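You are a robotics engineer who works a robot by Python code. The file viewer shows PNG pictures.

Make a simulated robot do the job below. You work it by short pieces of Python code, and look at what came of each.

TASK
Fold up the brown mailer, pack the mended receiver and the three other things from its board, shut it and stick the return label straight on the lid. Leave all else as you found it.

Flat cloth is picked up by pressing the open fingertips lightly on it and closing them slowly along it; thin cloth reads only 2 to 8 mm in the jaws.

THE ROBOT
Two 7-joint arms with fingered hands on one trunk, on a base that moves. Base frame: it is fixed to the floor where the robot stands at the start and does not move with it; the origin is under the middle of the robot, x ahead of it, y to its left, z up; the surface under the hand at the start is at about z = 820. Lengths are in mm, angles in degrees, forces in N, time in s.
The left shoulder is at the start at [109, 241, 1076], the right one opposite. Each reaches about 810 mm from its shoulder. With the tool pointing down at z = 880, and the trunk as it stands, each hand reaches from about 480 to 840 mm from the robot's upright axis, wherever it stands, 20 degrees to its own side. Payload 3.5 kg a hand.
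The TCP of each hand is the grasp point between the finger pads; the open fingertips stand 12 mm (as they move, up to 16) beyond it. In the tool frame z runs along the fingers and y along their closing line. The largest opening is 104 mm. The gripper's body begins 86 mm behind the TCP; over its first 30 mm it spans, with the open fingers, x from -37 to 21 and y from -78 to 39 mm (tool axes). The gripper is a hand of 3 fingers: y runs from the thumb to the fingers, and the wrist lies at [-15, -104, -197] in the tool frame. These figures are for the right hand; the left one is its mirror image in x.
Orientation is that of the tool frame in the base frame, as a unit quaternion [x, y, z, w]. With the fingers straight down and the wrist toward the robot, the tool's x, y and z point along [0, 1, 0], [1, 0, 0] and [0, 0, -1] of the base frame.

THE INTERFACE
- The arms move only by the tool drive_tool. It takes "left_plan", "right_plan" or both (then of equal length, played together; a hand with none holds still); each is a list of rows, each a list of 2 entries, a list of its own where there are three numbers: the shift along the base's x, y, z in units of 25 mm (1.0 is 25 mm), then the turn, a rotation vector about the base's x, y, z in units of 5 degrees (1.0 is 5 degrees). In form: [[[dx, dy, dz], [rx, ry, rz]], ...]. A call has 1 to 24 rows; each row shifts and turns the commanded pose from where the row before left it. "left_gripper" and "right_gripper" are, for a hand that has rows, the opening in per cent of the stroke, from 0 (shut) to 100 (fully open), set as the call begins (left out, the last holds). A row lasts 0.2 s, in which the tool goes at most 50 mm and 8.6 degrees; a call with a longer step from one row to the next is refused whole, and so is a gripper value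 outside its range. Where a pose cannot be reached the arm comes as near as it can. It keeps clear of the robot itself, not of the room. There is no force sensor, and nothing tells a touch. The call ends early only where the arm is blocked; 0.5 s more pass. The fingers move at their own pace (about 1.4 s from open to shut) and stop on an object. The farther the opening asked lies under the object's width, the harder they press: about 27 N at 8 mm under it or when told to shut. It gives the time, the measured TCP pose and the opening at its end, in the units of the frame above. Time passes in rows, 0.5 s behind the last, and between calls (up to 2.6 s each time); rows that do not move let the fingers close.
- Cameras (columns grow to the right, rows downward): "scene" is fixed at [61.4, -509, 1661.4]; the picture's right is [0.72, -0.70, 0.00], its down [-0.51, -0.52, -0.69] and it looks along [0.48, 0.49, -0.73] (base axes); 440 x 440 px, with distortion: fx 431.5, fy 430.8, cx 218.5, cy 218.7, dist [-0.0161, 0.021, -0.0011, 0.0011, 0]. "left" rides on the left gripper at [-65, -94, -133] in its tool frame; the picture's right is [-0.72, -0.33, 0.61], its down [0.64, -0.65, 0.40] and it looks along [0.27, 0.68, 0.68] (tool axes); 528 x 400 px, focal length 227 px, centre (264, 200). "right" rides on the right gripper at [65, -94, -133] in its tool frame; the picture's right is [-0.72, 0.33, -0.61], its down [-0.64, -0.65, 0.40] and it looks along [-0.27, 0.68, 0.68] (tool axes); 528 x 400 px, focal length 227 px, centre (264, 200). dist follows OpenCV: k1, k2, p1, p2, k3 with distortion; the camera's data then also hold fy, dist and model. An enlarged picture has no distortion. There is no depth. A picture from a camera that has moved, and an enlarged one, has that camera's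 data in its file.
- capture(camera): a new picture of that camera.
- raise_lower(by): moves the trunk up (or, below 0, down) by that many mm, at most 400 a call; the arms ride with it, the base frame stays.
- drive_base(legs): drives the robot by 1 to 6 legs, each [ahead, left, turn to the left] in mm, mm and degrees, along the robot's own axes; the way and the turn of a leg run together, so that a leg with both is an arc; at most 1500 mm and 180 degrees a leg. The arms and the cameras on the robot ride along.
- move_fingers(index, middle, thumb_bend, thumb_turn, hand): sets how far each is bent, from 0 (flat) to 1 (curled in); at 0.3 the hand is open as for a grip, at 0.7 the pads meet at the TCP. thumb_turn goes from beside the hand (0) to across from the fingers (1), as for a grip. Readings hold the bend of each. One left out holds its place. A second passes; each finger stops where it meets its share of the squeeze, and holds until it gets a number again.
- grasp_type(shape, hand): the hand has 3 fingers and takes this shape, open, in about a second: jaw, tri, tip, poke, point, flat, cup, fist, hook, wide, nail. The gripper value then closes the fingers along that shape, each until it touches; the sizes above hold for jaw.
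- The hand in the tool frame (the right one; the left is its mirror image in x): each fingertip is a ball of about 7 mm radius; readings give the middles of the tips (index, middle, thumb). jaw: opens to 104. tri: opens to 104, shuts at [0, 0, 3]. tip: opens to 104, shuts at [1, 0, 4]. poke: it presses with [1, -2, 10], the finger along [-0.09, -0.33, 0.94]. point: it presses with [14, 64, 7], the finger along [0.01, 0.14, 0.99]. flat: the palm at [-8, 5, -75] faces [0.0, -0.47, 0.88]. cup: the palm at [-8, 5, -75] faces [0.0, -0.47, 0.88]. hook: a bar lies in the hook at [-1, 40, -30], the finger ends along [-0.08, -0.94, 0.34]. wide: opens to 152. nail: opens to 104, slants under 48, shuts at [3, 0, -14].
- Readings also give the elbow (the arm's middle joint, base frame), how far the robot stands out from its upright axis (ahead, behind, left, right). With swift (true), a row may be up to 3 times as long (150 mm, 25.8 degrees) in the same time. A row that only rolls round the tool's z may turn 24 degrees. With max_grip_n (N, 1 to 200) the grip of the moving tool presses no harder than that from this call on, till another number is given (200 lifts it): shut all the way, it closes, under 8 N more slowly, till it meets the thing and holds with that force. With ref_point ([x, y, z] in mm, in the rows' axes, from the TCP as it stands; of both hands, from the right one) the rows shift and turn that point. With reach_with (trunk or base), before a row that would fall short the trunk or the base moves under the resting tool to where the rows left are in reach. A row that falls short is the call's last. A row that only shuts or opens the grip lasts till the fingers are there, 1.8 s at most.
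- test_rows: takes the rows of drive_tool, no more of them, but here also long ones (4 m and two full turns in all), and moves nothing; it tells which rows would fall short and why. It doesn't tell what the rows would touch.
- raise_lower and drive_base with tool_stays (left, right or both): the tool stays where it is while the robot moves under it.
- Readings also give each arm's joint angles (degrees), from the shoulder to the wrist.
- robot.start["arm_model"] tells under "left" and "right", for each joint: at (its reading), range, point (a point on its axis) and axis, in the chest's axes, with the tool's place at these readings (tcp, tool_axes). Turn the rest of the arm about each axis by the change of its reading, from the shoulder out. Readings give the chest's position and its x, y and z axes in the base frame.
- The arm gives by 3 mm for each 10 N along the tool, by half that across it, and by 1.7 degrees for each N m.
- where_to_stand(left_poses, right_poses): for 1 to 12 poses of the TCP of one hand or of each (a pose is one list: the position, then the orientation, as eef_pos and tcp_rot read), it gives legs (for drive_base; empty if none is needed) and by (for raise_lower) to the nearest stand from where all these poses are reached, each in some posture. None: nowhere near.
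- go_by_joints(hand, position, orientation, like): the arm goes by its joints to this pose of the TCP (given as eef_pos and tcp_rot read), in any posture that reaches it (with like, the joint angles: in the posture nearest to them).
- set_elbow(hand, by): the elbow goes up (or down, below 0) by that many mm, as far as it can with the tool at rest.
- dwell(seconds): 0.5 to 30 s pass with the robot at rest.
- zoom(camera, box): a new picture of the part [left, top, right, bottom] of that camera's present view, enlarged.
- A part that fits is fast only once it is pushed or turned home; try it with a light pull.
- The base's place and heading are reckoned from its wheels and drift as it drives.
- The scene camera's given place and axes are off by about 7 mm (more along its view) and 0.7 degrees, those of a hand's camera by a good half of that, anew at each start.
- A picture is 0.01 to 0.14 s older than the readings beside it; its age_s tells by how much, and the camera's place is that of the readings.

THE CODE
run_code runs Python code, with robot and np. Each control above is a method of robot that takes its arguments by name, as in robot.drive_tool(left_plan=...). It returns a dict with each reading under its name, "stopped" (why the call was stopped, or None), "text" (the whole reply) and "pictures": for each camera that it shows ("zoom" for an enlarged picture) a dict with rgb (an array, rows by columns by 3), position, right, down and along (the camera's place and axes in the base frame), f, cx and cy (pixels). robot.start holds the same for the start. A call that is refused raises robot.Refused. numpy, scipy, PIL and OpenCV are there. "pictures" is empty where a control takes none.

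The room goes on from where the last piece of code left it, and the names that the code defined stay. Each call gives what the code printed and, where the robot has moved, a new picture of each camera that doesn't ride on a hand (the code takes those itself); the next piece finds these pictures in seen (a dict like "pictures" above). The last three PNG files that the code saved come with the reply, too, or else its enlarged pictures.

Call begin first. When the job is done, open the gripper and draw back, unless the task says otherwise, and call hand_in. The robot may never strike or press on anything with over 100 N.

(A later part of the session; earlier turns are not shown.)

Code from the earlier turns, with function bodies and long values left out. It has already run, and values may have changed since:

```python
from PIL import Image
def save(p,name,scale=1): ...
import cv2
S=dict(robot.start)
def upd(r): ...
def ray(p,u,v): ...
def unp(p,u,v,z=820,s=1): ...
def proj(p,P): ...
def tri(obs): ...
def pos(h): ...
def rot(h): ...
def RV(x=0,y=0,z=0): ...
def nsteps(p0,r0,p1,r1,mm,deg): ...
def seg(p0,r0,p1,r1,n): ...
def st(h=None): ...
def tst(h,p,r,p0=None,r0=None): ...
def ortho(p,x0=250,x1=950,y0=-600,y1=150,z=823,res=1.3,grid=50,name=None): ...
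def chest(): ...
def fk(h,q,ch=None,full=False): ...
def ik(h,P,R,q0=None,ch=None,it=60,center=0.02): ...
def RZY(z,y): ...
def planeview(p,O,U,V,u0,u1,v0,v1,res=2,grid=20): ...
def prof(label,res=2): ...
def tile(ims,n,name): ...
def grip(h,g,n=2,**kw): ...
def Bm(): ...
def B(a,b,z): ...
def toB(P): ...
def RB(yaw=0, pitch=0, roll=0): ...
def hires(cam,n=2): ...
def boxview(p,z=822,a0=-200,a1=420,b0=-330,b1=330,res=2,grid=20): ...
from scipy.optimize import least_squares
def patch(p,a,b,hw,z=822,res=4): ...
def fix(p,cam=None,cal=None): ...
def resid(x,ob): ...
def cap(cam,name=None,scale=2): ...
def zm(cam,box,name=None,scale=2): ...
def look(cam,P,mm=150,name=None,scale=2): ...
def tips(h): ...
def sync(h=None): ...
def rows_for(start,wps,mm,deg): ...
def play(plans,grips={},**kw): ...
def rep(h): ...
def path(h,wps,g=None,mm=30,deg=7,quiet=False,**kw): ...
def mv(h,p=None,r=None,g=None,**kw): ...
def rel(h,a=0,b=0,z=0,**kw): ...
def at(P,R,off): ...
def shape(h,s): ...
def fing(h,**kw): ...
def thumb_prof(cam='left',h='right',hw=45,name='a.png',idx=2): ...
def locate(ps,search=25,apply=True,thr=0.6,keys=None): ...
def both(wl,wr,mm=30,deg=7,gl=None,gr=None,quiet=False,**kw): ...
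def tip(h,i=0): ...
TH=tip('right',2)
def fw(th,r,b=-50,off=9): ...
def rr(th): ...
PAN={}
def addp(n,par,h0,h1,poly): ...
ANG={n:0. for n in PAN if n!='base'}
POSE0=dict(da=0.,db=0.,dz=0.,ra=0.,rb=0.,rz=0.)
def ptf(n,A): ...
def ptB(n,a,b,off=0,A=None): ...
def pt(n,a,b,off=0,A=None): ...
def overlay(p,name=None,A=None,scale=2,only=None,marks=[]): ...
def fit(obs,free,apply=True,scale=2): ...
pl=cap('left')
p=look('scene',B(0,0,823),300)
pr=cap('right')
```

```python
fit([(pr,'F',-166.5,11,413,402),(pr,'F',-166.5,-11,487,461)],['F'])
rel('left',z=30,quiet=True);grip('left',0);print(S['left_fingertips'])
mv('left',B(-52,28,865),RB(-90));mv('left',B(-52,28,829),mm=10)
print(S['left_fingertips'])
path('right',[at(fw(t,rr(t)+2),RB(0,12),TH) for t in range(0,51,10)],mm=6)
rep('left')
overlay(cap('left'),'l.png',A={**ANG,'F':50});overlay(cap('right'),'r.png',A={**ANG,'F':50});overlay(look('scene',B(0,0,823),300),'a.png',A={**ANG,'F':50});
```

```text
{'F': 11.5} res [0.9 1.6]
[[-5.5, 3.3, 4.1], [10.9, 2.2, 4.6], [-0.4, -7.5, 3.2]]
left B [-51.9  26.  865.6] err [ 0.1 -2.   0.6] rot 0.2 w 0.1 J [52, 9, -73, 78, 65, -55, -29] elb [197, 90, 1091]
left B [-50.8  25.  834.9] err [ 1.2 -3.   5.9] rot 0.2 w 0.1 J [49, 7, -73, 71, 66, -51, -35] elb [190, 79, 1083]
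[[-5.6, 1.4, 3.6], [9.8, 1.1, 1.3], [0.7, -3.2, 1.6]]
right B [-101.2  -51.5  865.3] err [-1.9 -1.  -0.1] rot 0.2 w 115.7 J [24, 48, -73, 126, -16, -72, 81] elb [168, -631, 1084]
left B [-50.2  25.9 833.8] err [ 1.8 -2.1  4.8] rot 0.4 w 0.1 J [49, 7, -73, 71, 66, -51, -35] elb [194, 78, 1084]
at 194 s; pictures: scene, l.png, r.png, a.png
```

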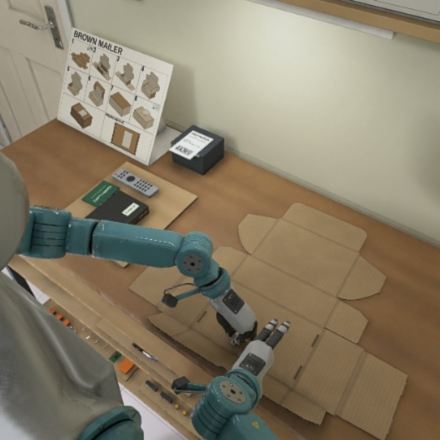

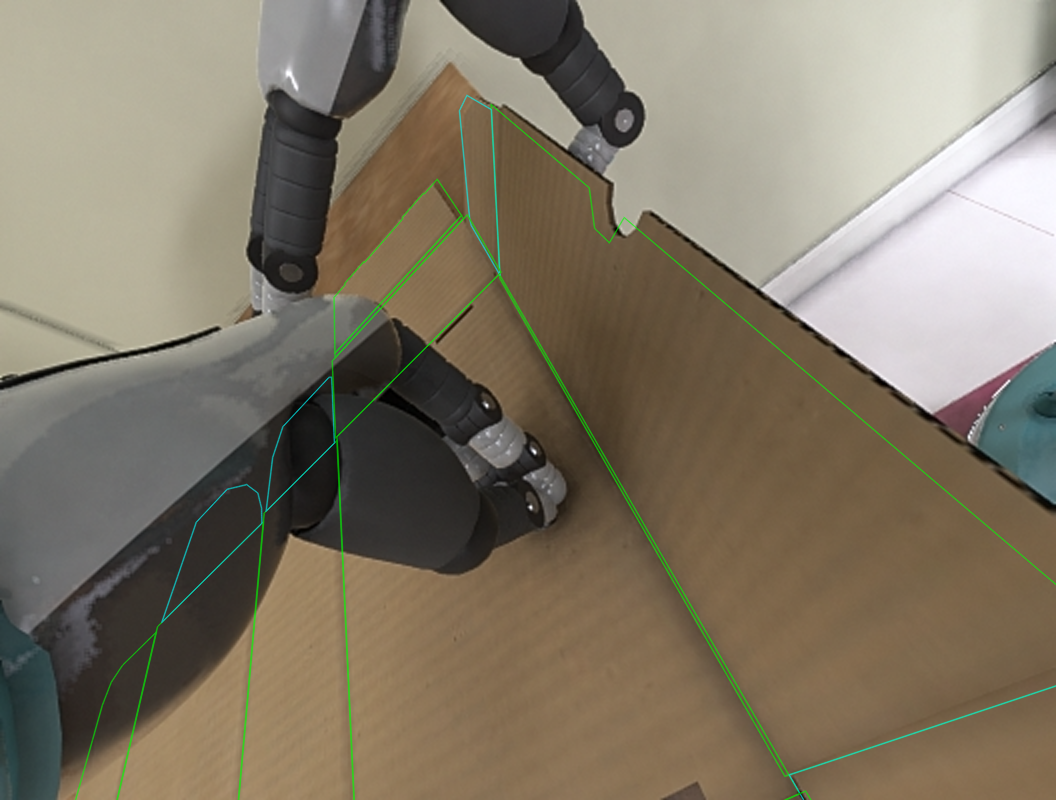

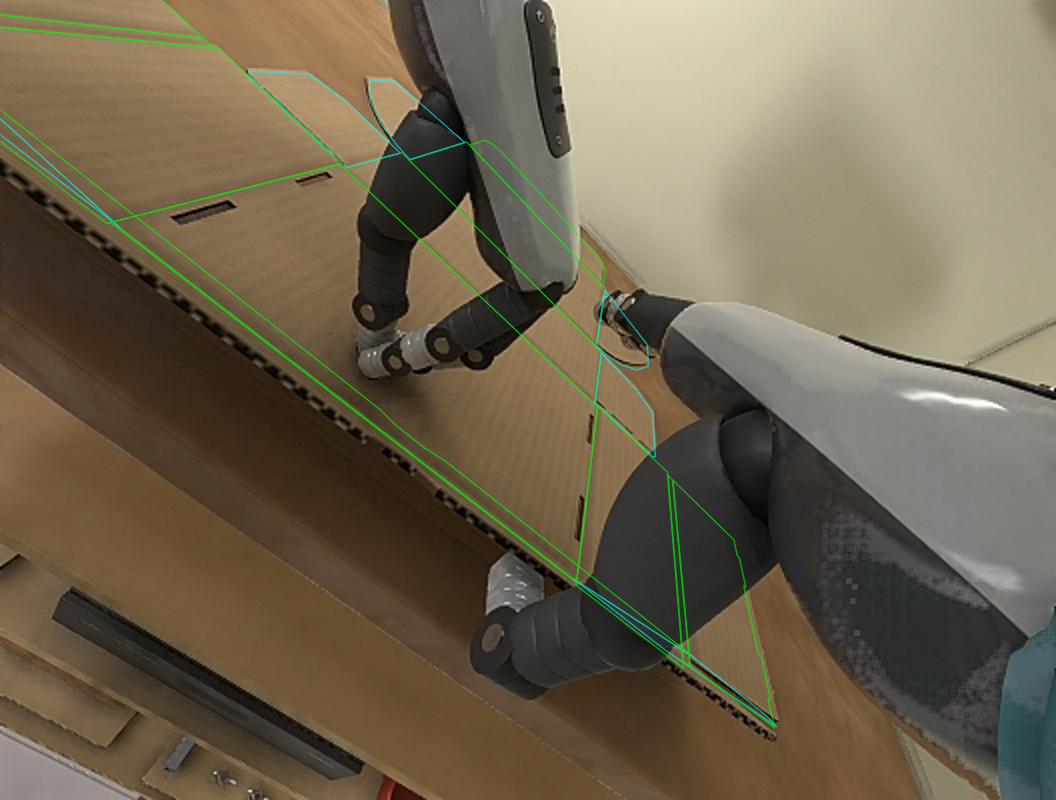

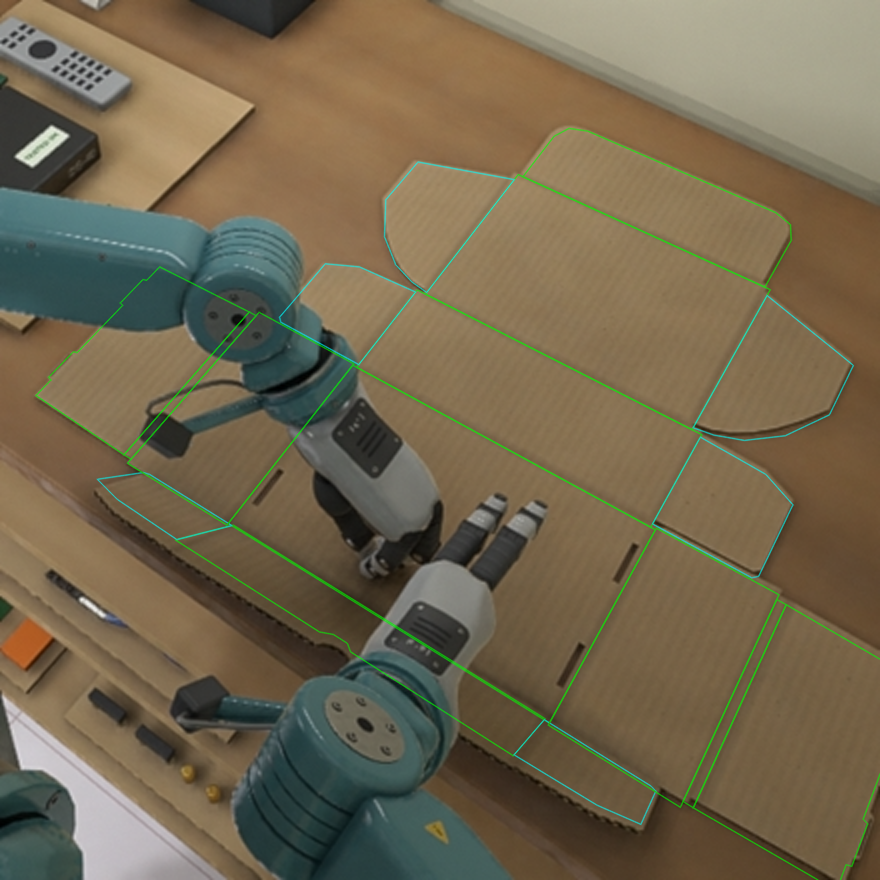

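```python
path('right',[at(fw(t,70,off=8),RB(0,12),TH) for t in range(60,91,10)],mm=6)
rep('left')
A={**ANG,'F':88}
pl=cap('left');overlay(pl,'l.png',A=A);p=look('scene',B(0,0,823),300);overlay(p,'a.png',A=A);
```

```text
right B [-54.7 -51.2 885.5] err [-1.9 -0.7  1. ] rot 0.3 w 115.6 J [30, 46, -70, 123, -7, -71, 76] elb [190, -618, 1089]
left B [-50.   25.8 833.8] err [ 2.  -2.2  4.8] rot 0.4 w 0.1 J [49, 7, -73, 71, 66, -51, -35] elb [194, 78, 1084]
at 197 s; pictures: scene, l.png, a.png
```

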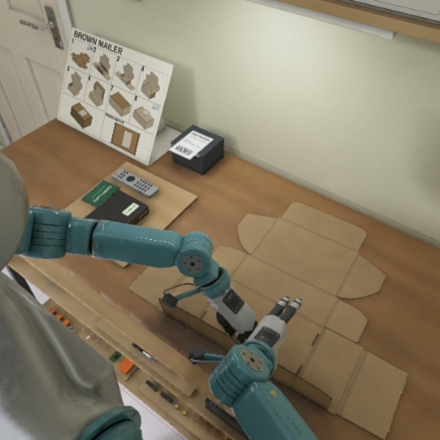

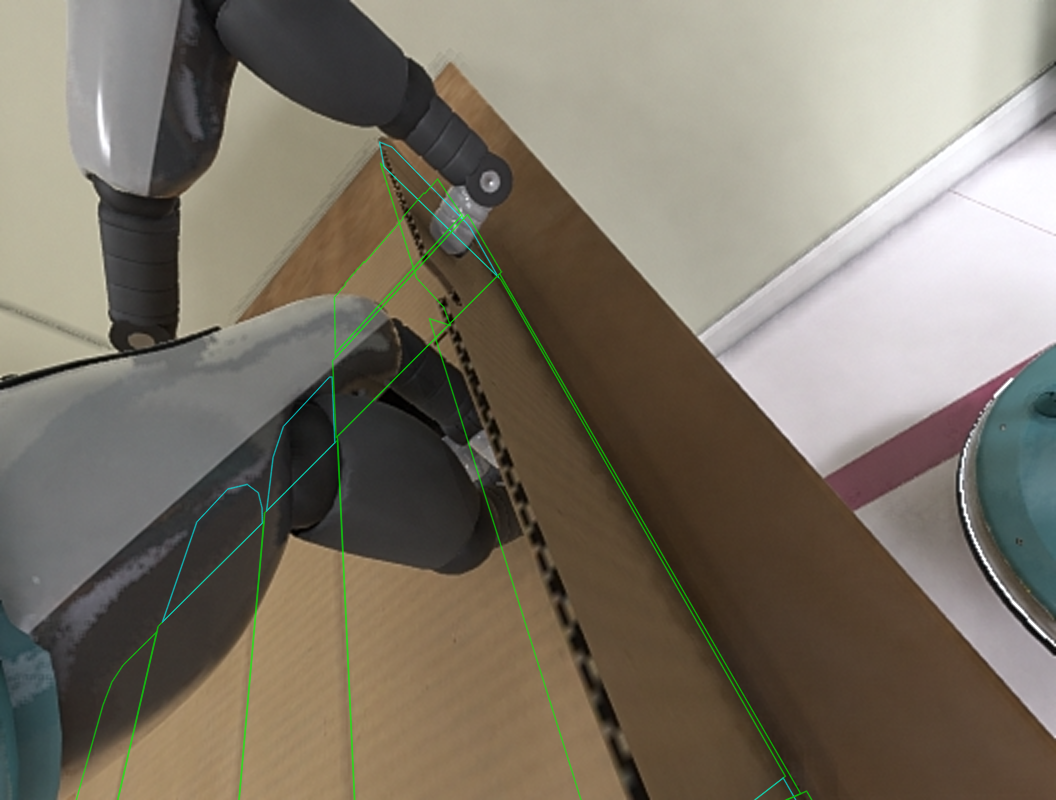

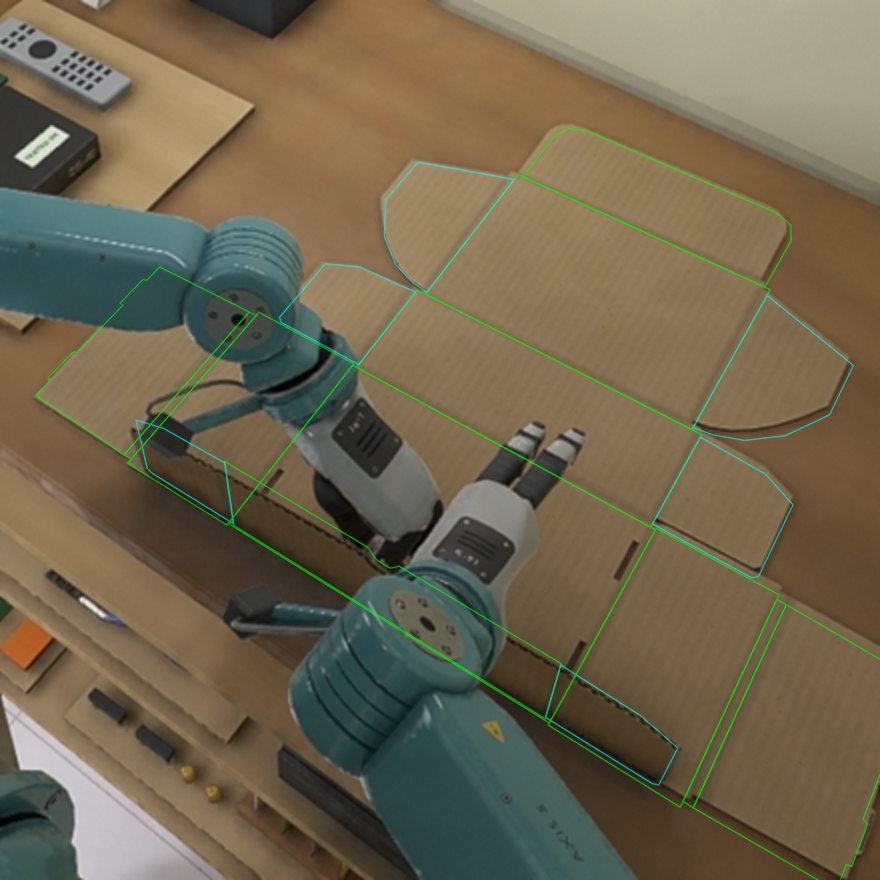

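```python
fit([(p,'base',79,-121,655,522),(p,'eFR',-149,-194.5,676,748),(p,'eFL',-149,194.5,130,430),(p,'iL',-73.5,303,37,398),(pl,'F',-166.5,11,440,298),(p,'eKR',149.5,-194.5,793,495),(p,'dL',287.5,190.5,413,162)],['da','db','rz','F'])
path('right',[at(fw(t,72,off=8),RB(0,12),TH) for t in [75,60]],mm=10)
rel('left',z=15,quiet=True);mv('left',B(-18,25,845));mv('left',B(-18,25,828),mm=10)
ANG.update(POSE0);ANG['F']=70
p=look('scene',B(0,0,823),300);locate([p,cap('right')],thr=0.8)
pl=cap('left');overlay(pl,'l.png');overlay(p,'a.png');
```

```text
{'da': 3.1, 'db': -0.3, 'rz': 1.0, 'F': 82.3} res [0.8 2.5 1.  1.2 1.3 0.8 2.1]
right B [-90.2 -51.  873.4] err [-2.4 -0.5  0.5] rot 0.4 w 114.7 J [25, 47, -71, 126, -14, -72, 79] elb [170, -629, 1082]
left B [-18.1  24.7 846.4] err [-0.1 -0.3  1.4] rot 0.3 w 0.1 J [53, 4, -71, 63, 70, -53, -41] elb [210, 62, 1095]
left B [-18.5  23.9 834.3] err [-0.5 -1.1  6.3] rot 0.2 w 0.1 J [52, 3, -71, 60, 71, -52, -44] elb [205, 56, 1094]
scene (42.2, 116.6) -> [ 20.5 117.3] 0.36
scene (42.2, -116.6) -> [  49.2 -115.9] 0.98
scene (-42.2, 116.6) -> [-39.5 115.9] 0.96
scene (-42.2, -116.6) -> [ -35.2 -117.3] 0.97
right (42.2, 116.6) -> [ 45.9 118.6] 0.85
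right (42.2, -116.6) -> [  52.2 -117.6] 0.84
right (-42.2, 116.6) -> [-38.2 116.9] 0.85
right (-42.2, -116.6) -> [ -31.9 -119.6] 0.72
shift [5.7 0.1] turn 1.1 res 2.1
{'c': array([ 448.6, -241.8]), 'yaw': np.float64(13.13272376785292), 'z': 0.0}
at 200 s; pictures: scene, l.png, a.png
```

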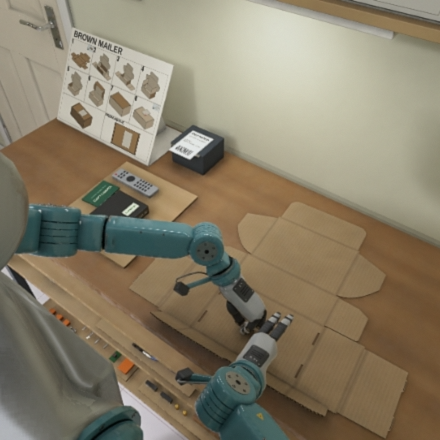

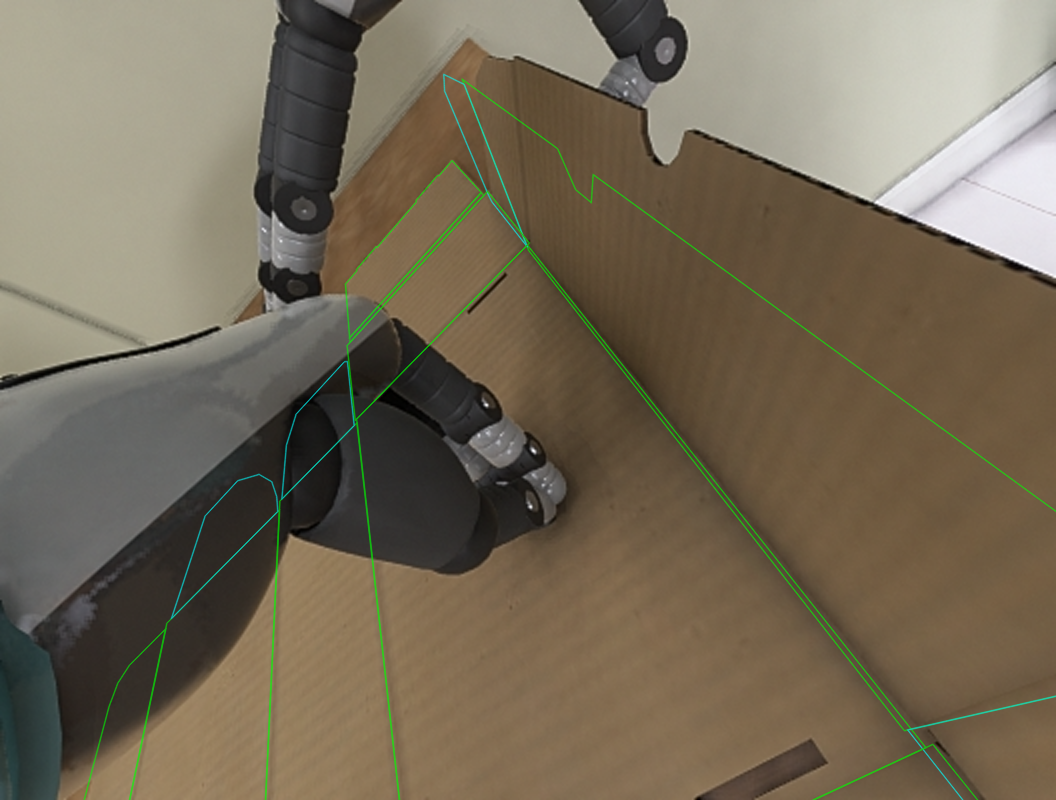

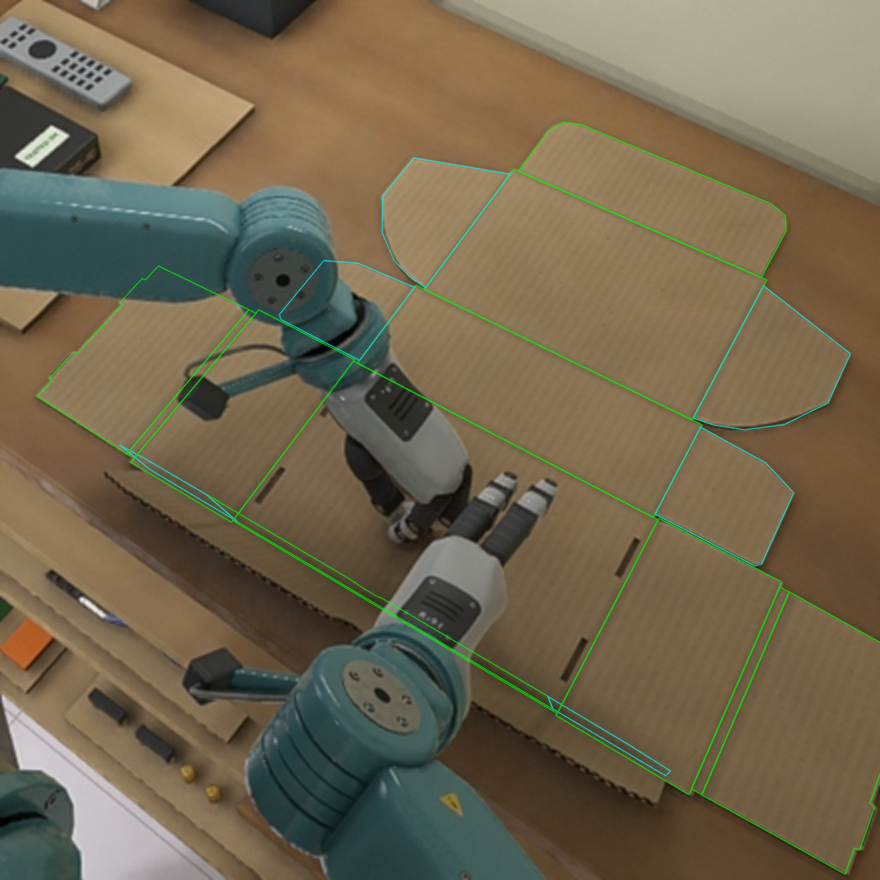

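```python
fit([(pl,'F',-166.5,11,688,131),(pl,'F',-166.5,-11,642,109)],['F'])
path('right',[at(fw(t,76,off=8),RB(0,12),TH) for t in [40,20]],mm=10)
pl=cap('left');overlay(pl,'l.png');upd(robot.dwell(seconds=10));pl2=cap('left');overlay(pl2,'a.png');
```

```text
{'F': 53.3} res [1.5 2. ]
right B [-121.1  -49.9  832.8] err [-2.1  0.6 -0.2] rot 0.3 w 114.5 J [21, 48, -75, 122, -21, -67, 84] elb [155, -631, 1078]
at 212 s; pictures: scene, l.png, a.png
```

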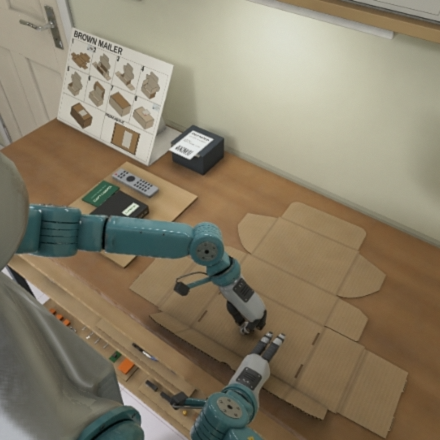

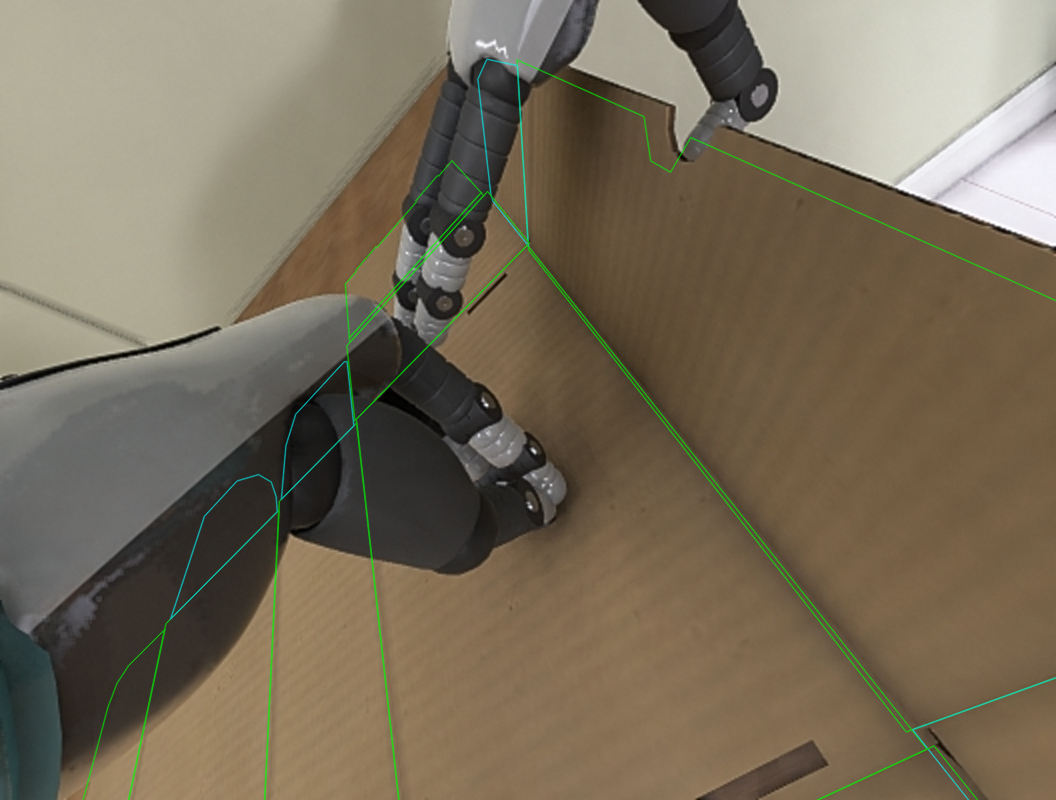

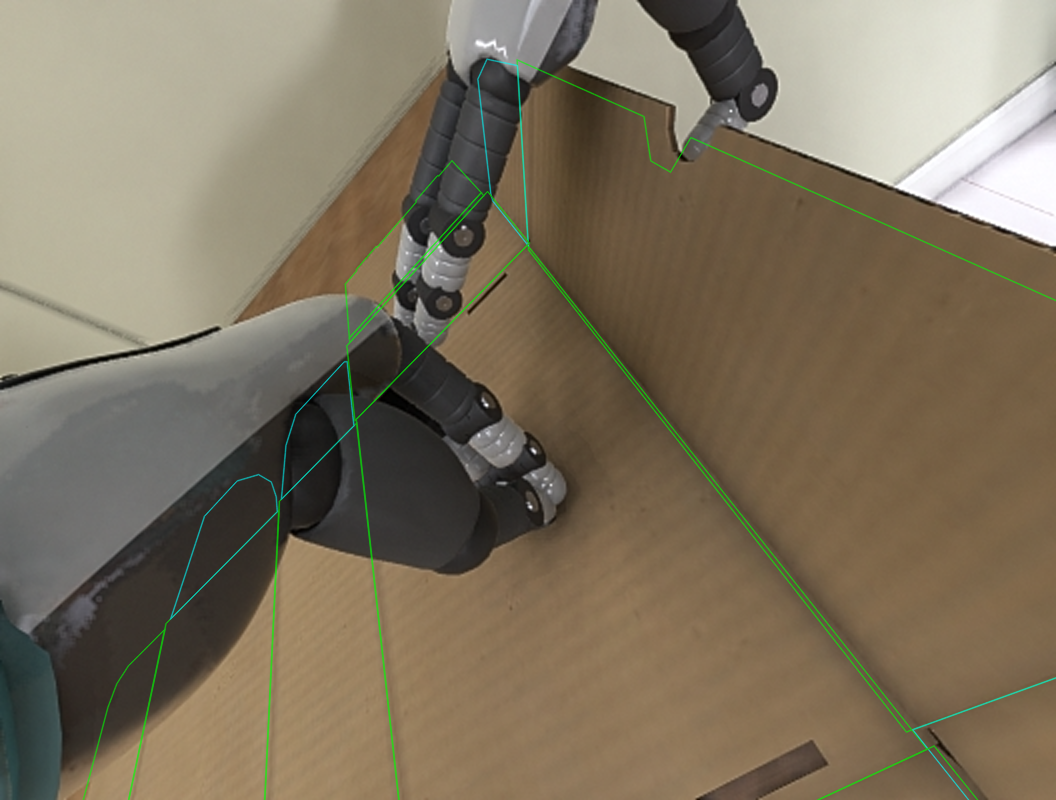

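```python
fit([(pl,'F',-166.5,11,722,126),(pl,'F',-166.5,-11,672,105)],['F'])
rel('left',z=15,quiet=True);mv('left',B(20,28,845));mv('left',B(20,28,828),mm=10)
path('right',[at(fw(t,73,b=-45,off=8),RB(0,np.interp(t,[90,130],[12,5])),TH) for t in range(40,131,10)],mm=7)
rep('left');print(S['right_fingertips'])
ANG['F']=125
pl=cap('left');overlay(pl,'l.png');p=look('scene',B(0,0,823),300);overlay(p,'a.png');
```

```text
{'F': 47.4} res [1.6 2.1]
left B [ 20.9  27.4 847.5] err [ 0.9 -0.6  2.5] rot 0.2 w 0.1 J [57, -2, -69, 46, 79, -53, -54] elb [225, 34, 1118]
left B [ 20.6  26.9 834.8] err [ 0.6 -1.1  6.8] rot 0.2 w 0.1 J [58, -3, -71, 42, 83, -51, -58] elb [226, 28, 1117]
right B [ -8.  -44.8 872.8] err [-2.9  0.7  1.3] rot 0.1 w 115.8 J [39, 40, -68, 109, 9, -67, 67] elb [226, -588, 1090]
left B [ 20.9  26.  833.6] err [ 0.9 -2.   5.6] rot 0.3 w 0.1 J [58, -4, -71, 41, 83, -51, -58] elb [228, 27, 1119]
[[10.7, 96.0, -23.9], [-10.7, 105.4, -21.3], [1.1, -34.2, -14.3]]
at 219 s; pictures: scene, l.png, a.png
```

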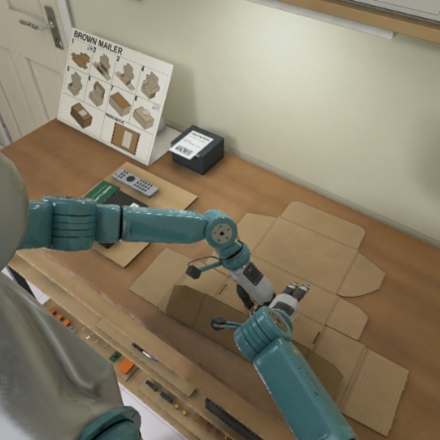

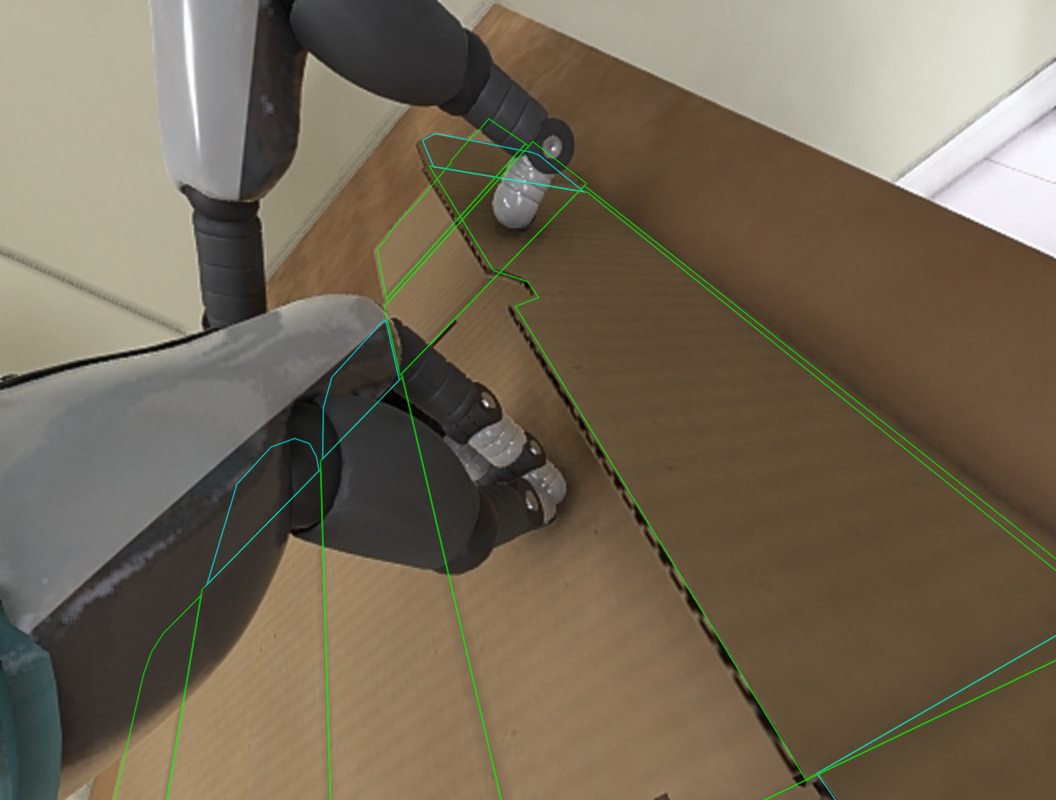

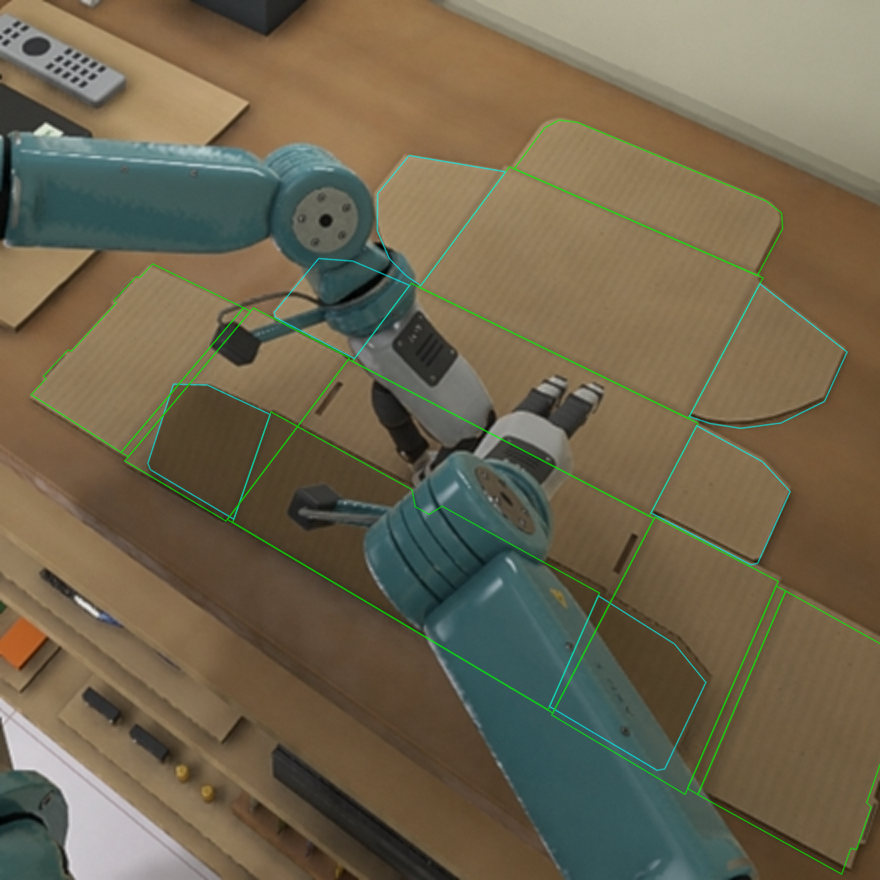

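```python
path('right',[at(fw(t,74,b=-45,off=8),RB(0,np.interp(t,[90,130],[12,5])),TH) for t in range(115,54,-15)],mm=12)
ANG['F']=85
p=look('scene',B(0,0,823),300);locate([p],thr=0.8)
pl=cap('left');overlay(pl,'l.png');overlay(p,'a.png');
```

```text
right B [-95.3 -44.6 869.6] err [-1.5  0.9 -1. ] rot 0.1 w 114.4 J [26, 47, -72, 126, -13, -71, 78] elb [173, -626, 1086]
scene (42.2, 116.6) -> [ 41.9 116.3] 0.95
scene (42.2, -116.6) -> [  44.2 -116.9] 0.98
scene (-42.2, 116.6) -> [-42.9 115.3] 0.67
scene (-42.2, -116.6) -> [ -40.2 -117.9] 0.66
shift [ 0.8 -0.8] turn 0.6 res 0.0
{'c': array([ 449.5, -242.3]), 'yaw': np.float64(13.705990024411374), 'z': 0.0}
at 221 s; pictures: scene, l.png, a.png
```

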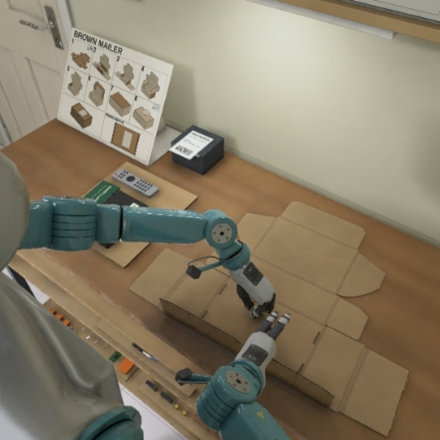

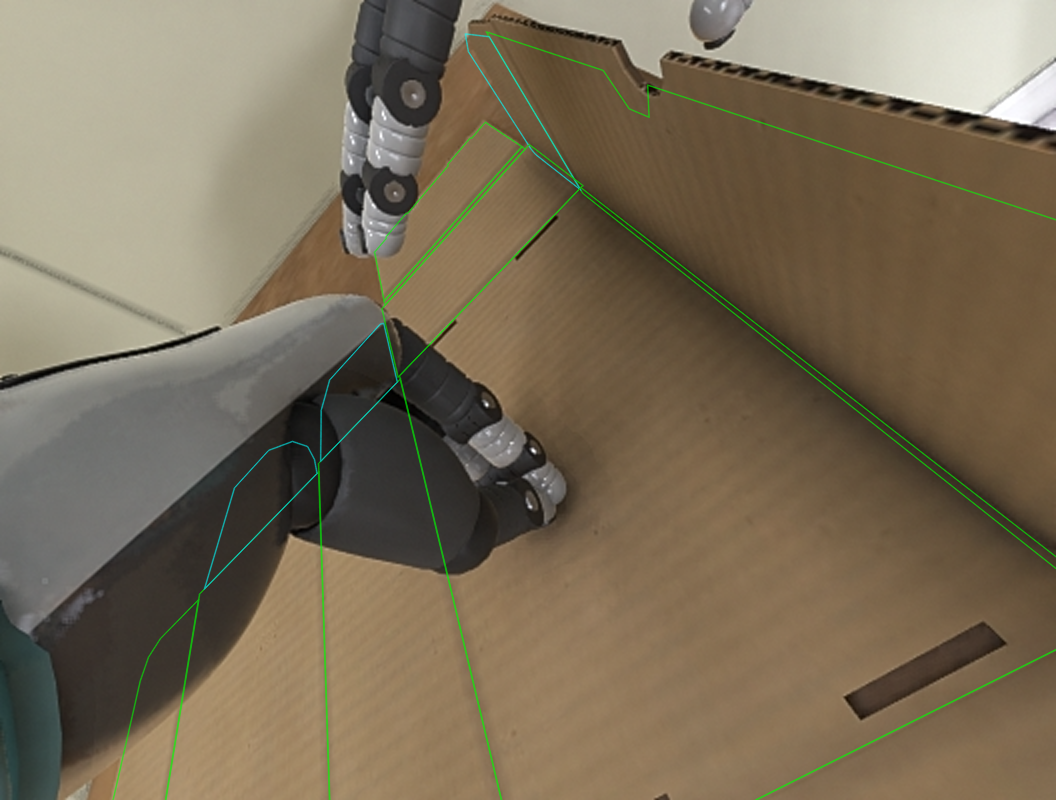

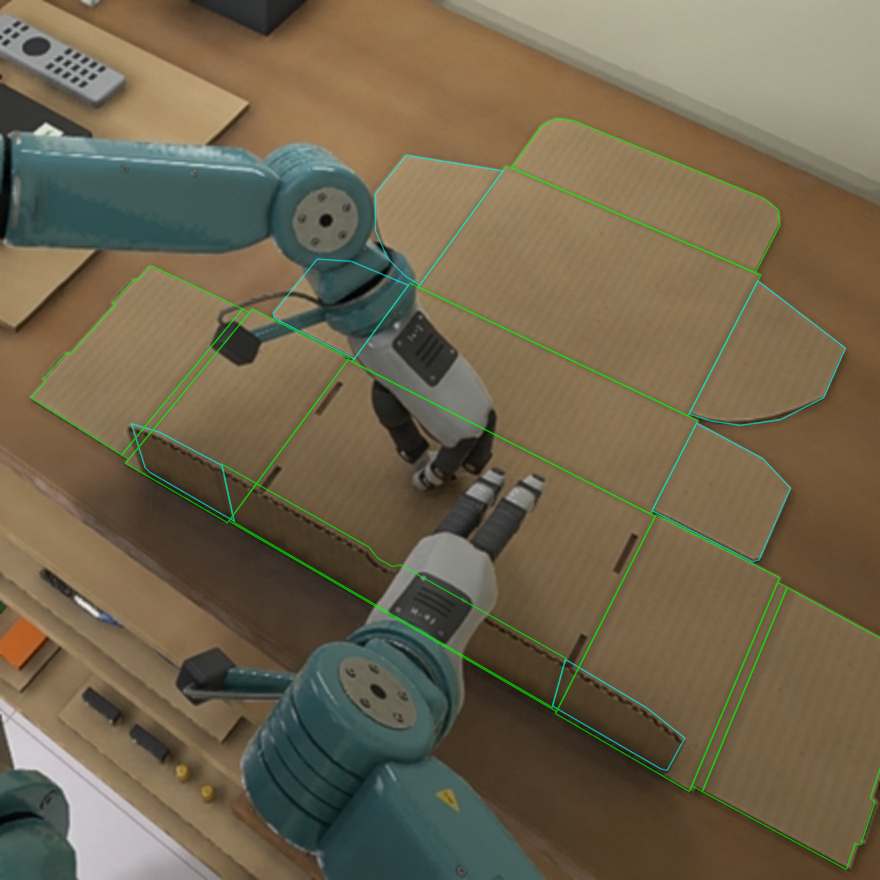

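```python
fit([(pl,'F',-166.5,11,663,60),(pl,'F',-166.5,-11,613,44)],['F'])
path('right',[at(fw(t,73,b=-45,off=8),RB(0,np.interp(t,[90,130],[12,5])),TH) for t in list(range(70,131,10))+[135,139]],mm=7)
pl=cap('left');ANG['F']=137;overlay(pl,'a.png')
path('right',[at(fw(t,74,b=-45,off=8),RB(0,np.interp(t,[90,130],[12,5])),TH) for t in range(125,64,-15)],mm=12)
ANG['F']=90
p=look('scene',B(0,0,823),300);locate([p],thr=0.6)
pl=cap('left');overlay(pl,'l.png');pr=cap('right');overlay(pr,'r.png');
```

```text
{'F': 81.3} res [1.7 3.1]
right B [  0.6 -45.8 867.1] err [-3.3 -0.3  2.7] rot 0.2 w 115.5 J [40, 39, -69, 106, 10, -65, 66] elb [233, -581, 1094]
right B [-86.8 -44.4 877.7] err [-3.5  1.1 -0.5] rot 0.1 w 114.6 J [28, 47, -71, 125, -10, -71, 77] elb [182, -624, 1087]
scene (42.2, 116.6) -> [ 42.2 116.9] 0.95
scene (42.2, -116.6) -> [  43.2 -116.6] 0.98
scene (-42.2, 116.6) -> [-42.2 116.6] 0.42
scene (-42.2, -116.6) -> [ -41.2 -116.6] 0.41
shift [ 0.5 -0. ] turn 0.2 res 0.2
{'c': array([ 450. , -242.2]), 'yaw': np.float64(13.951331571629606), 'z': 0.0}
at 228 s; pictures: scene, a.png, l.png, r.png
```

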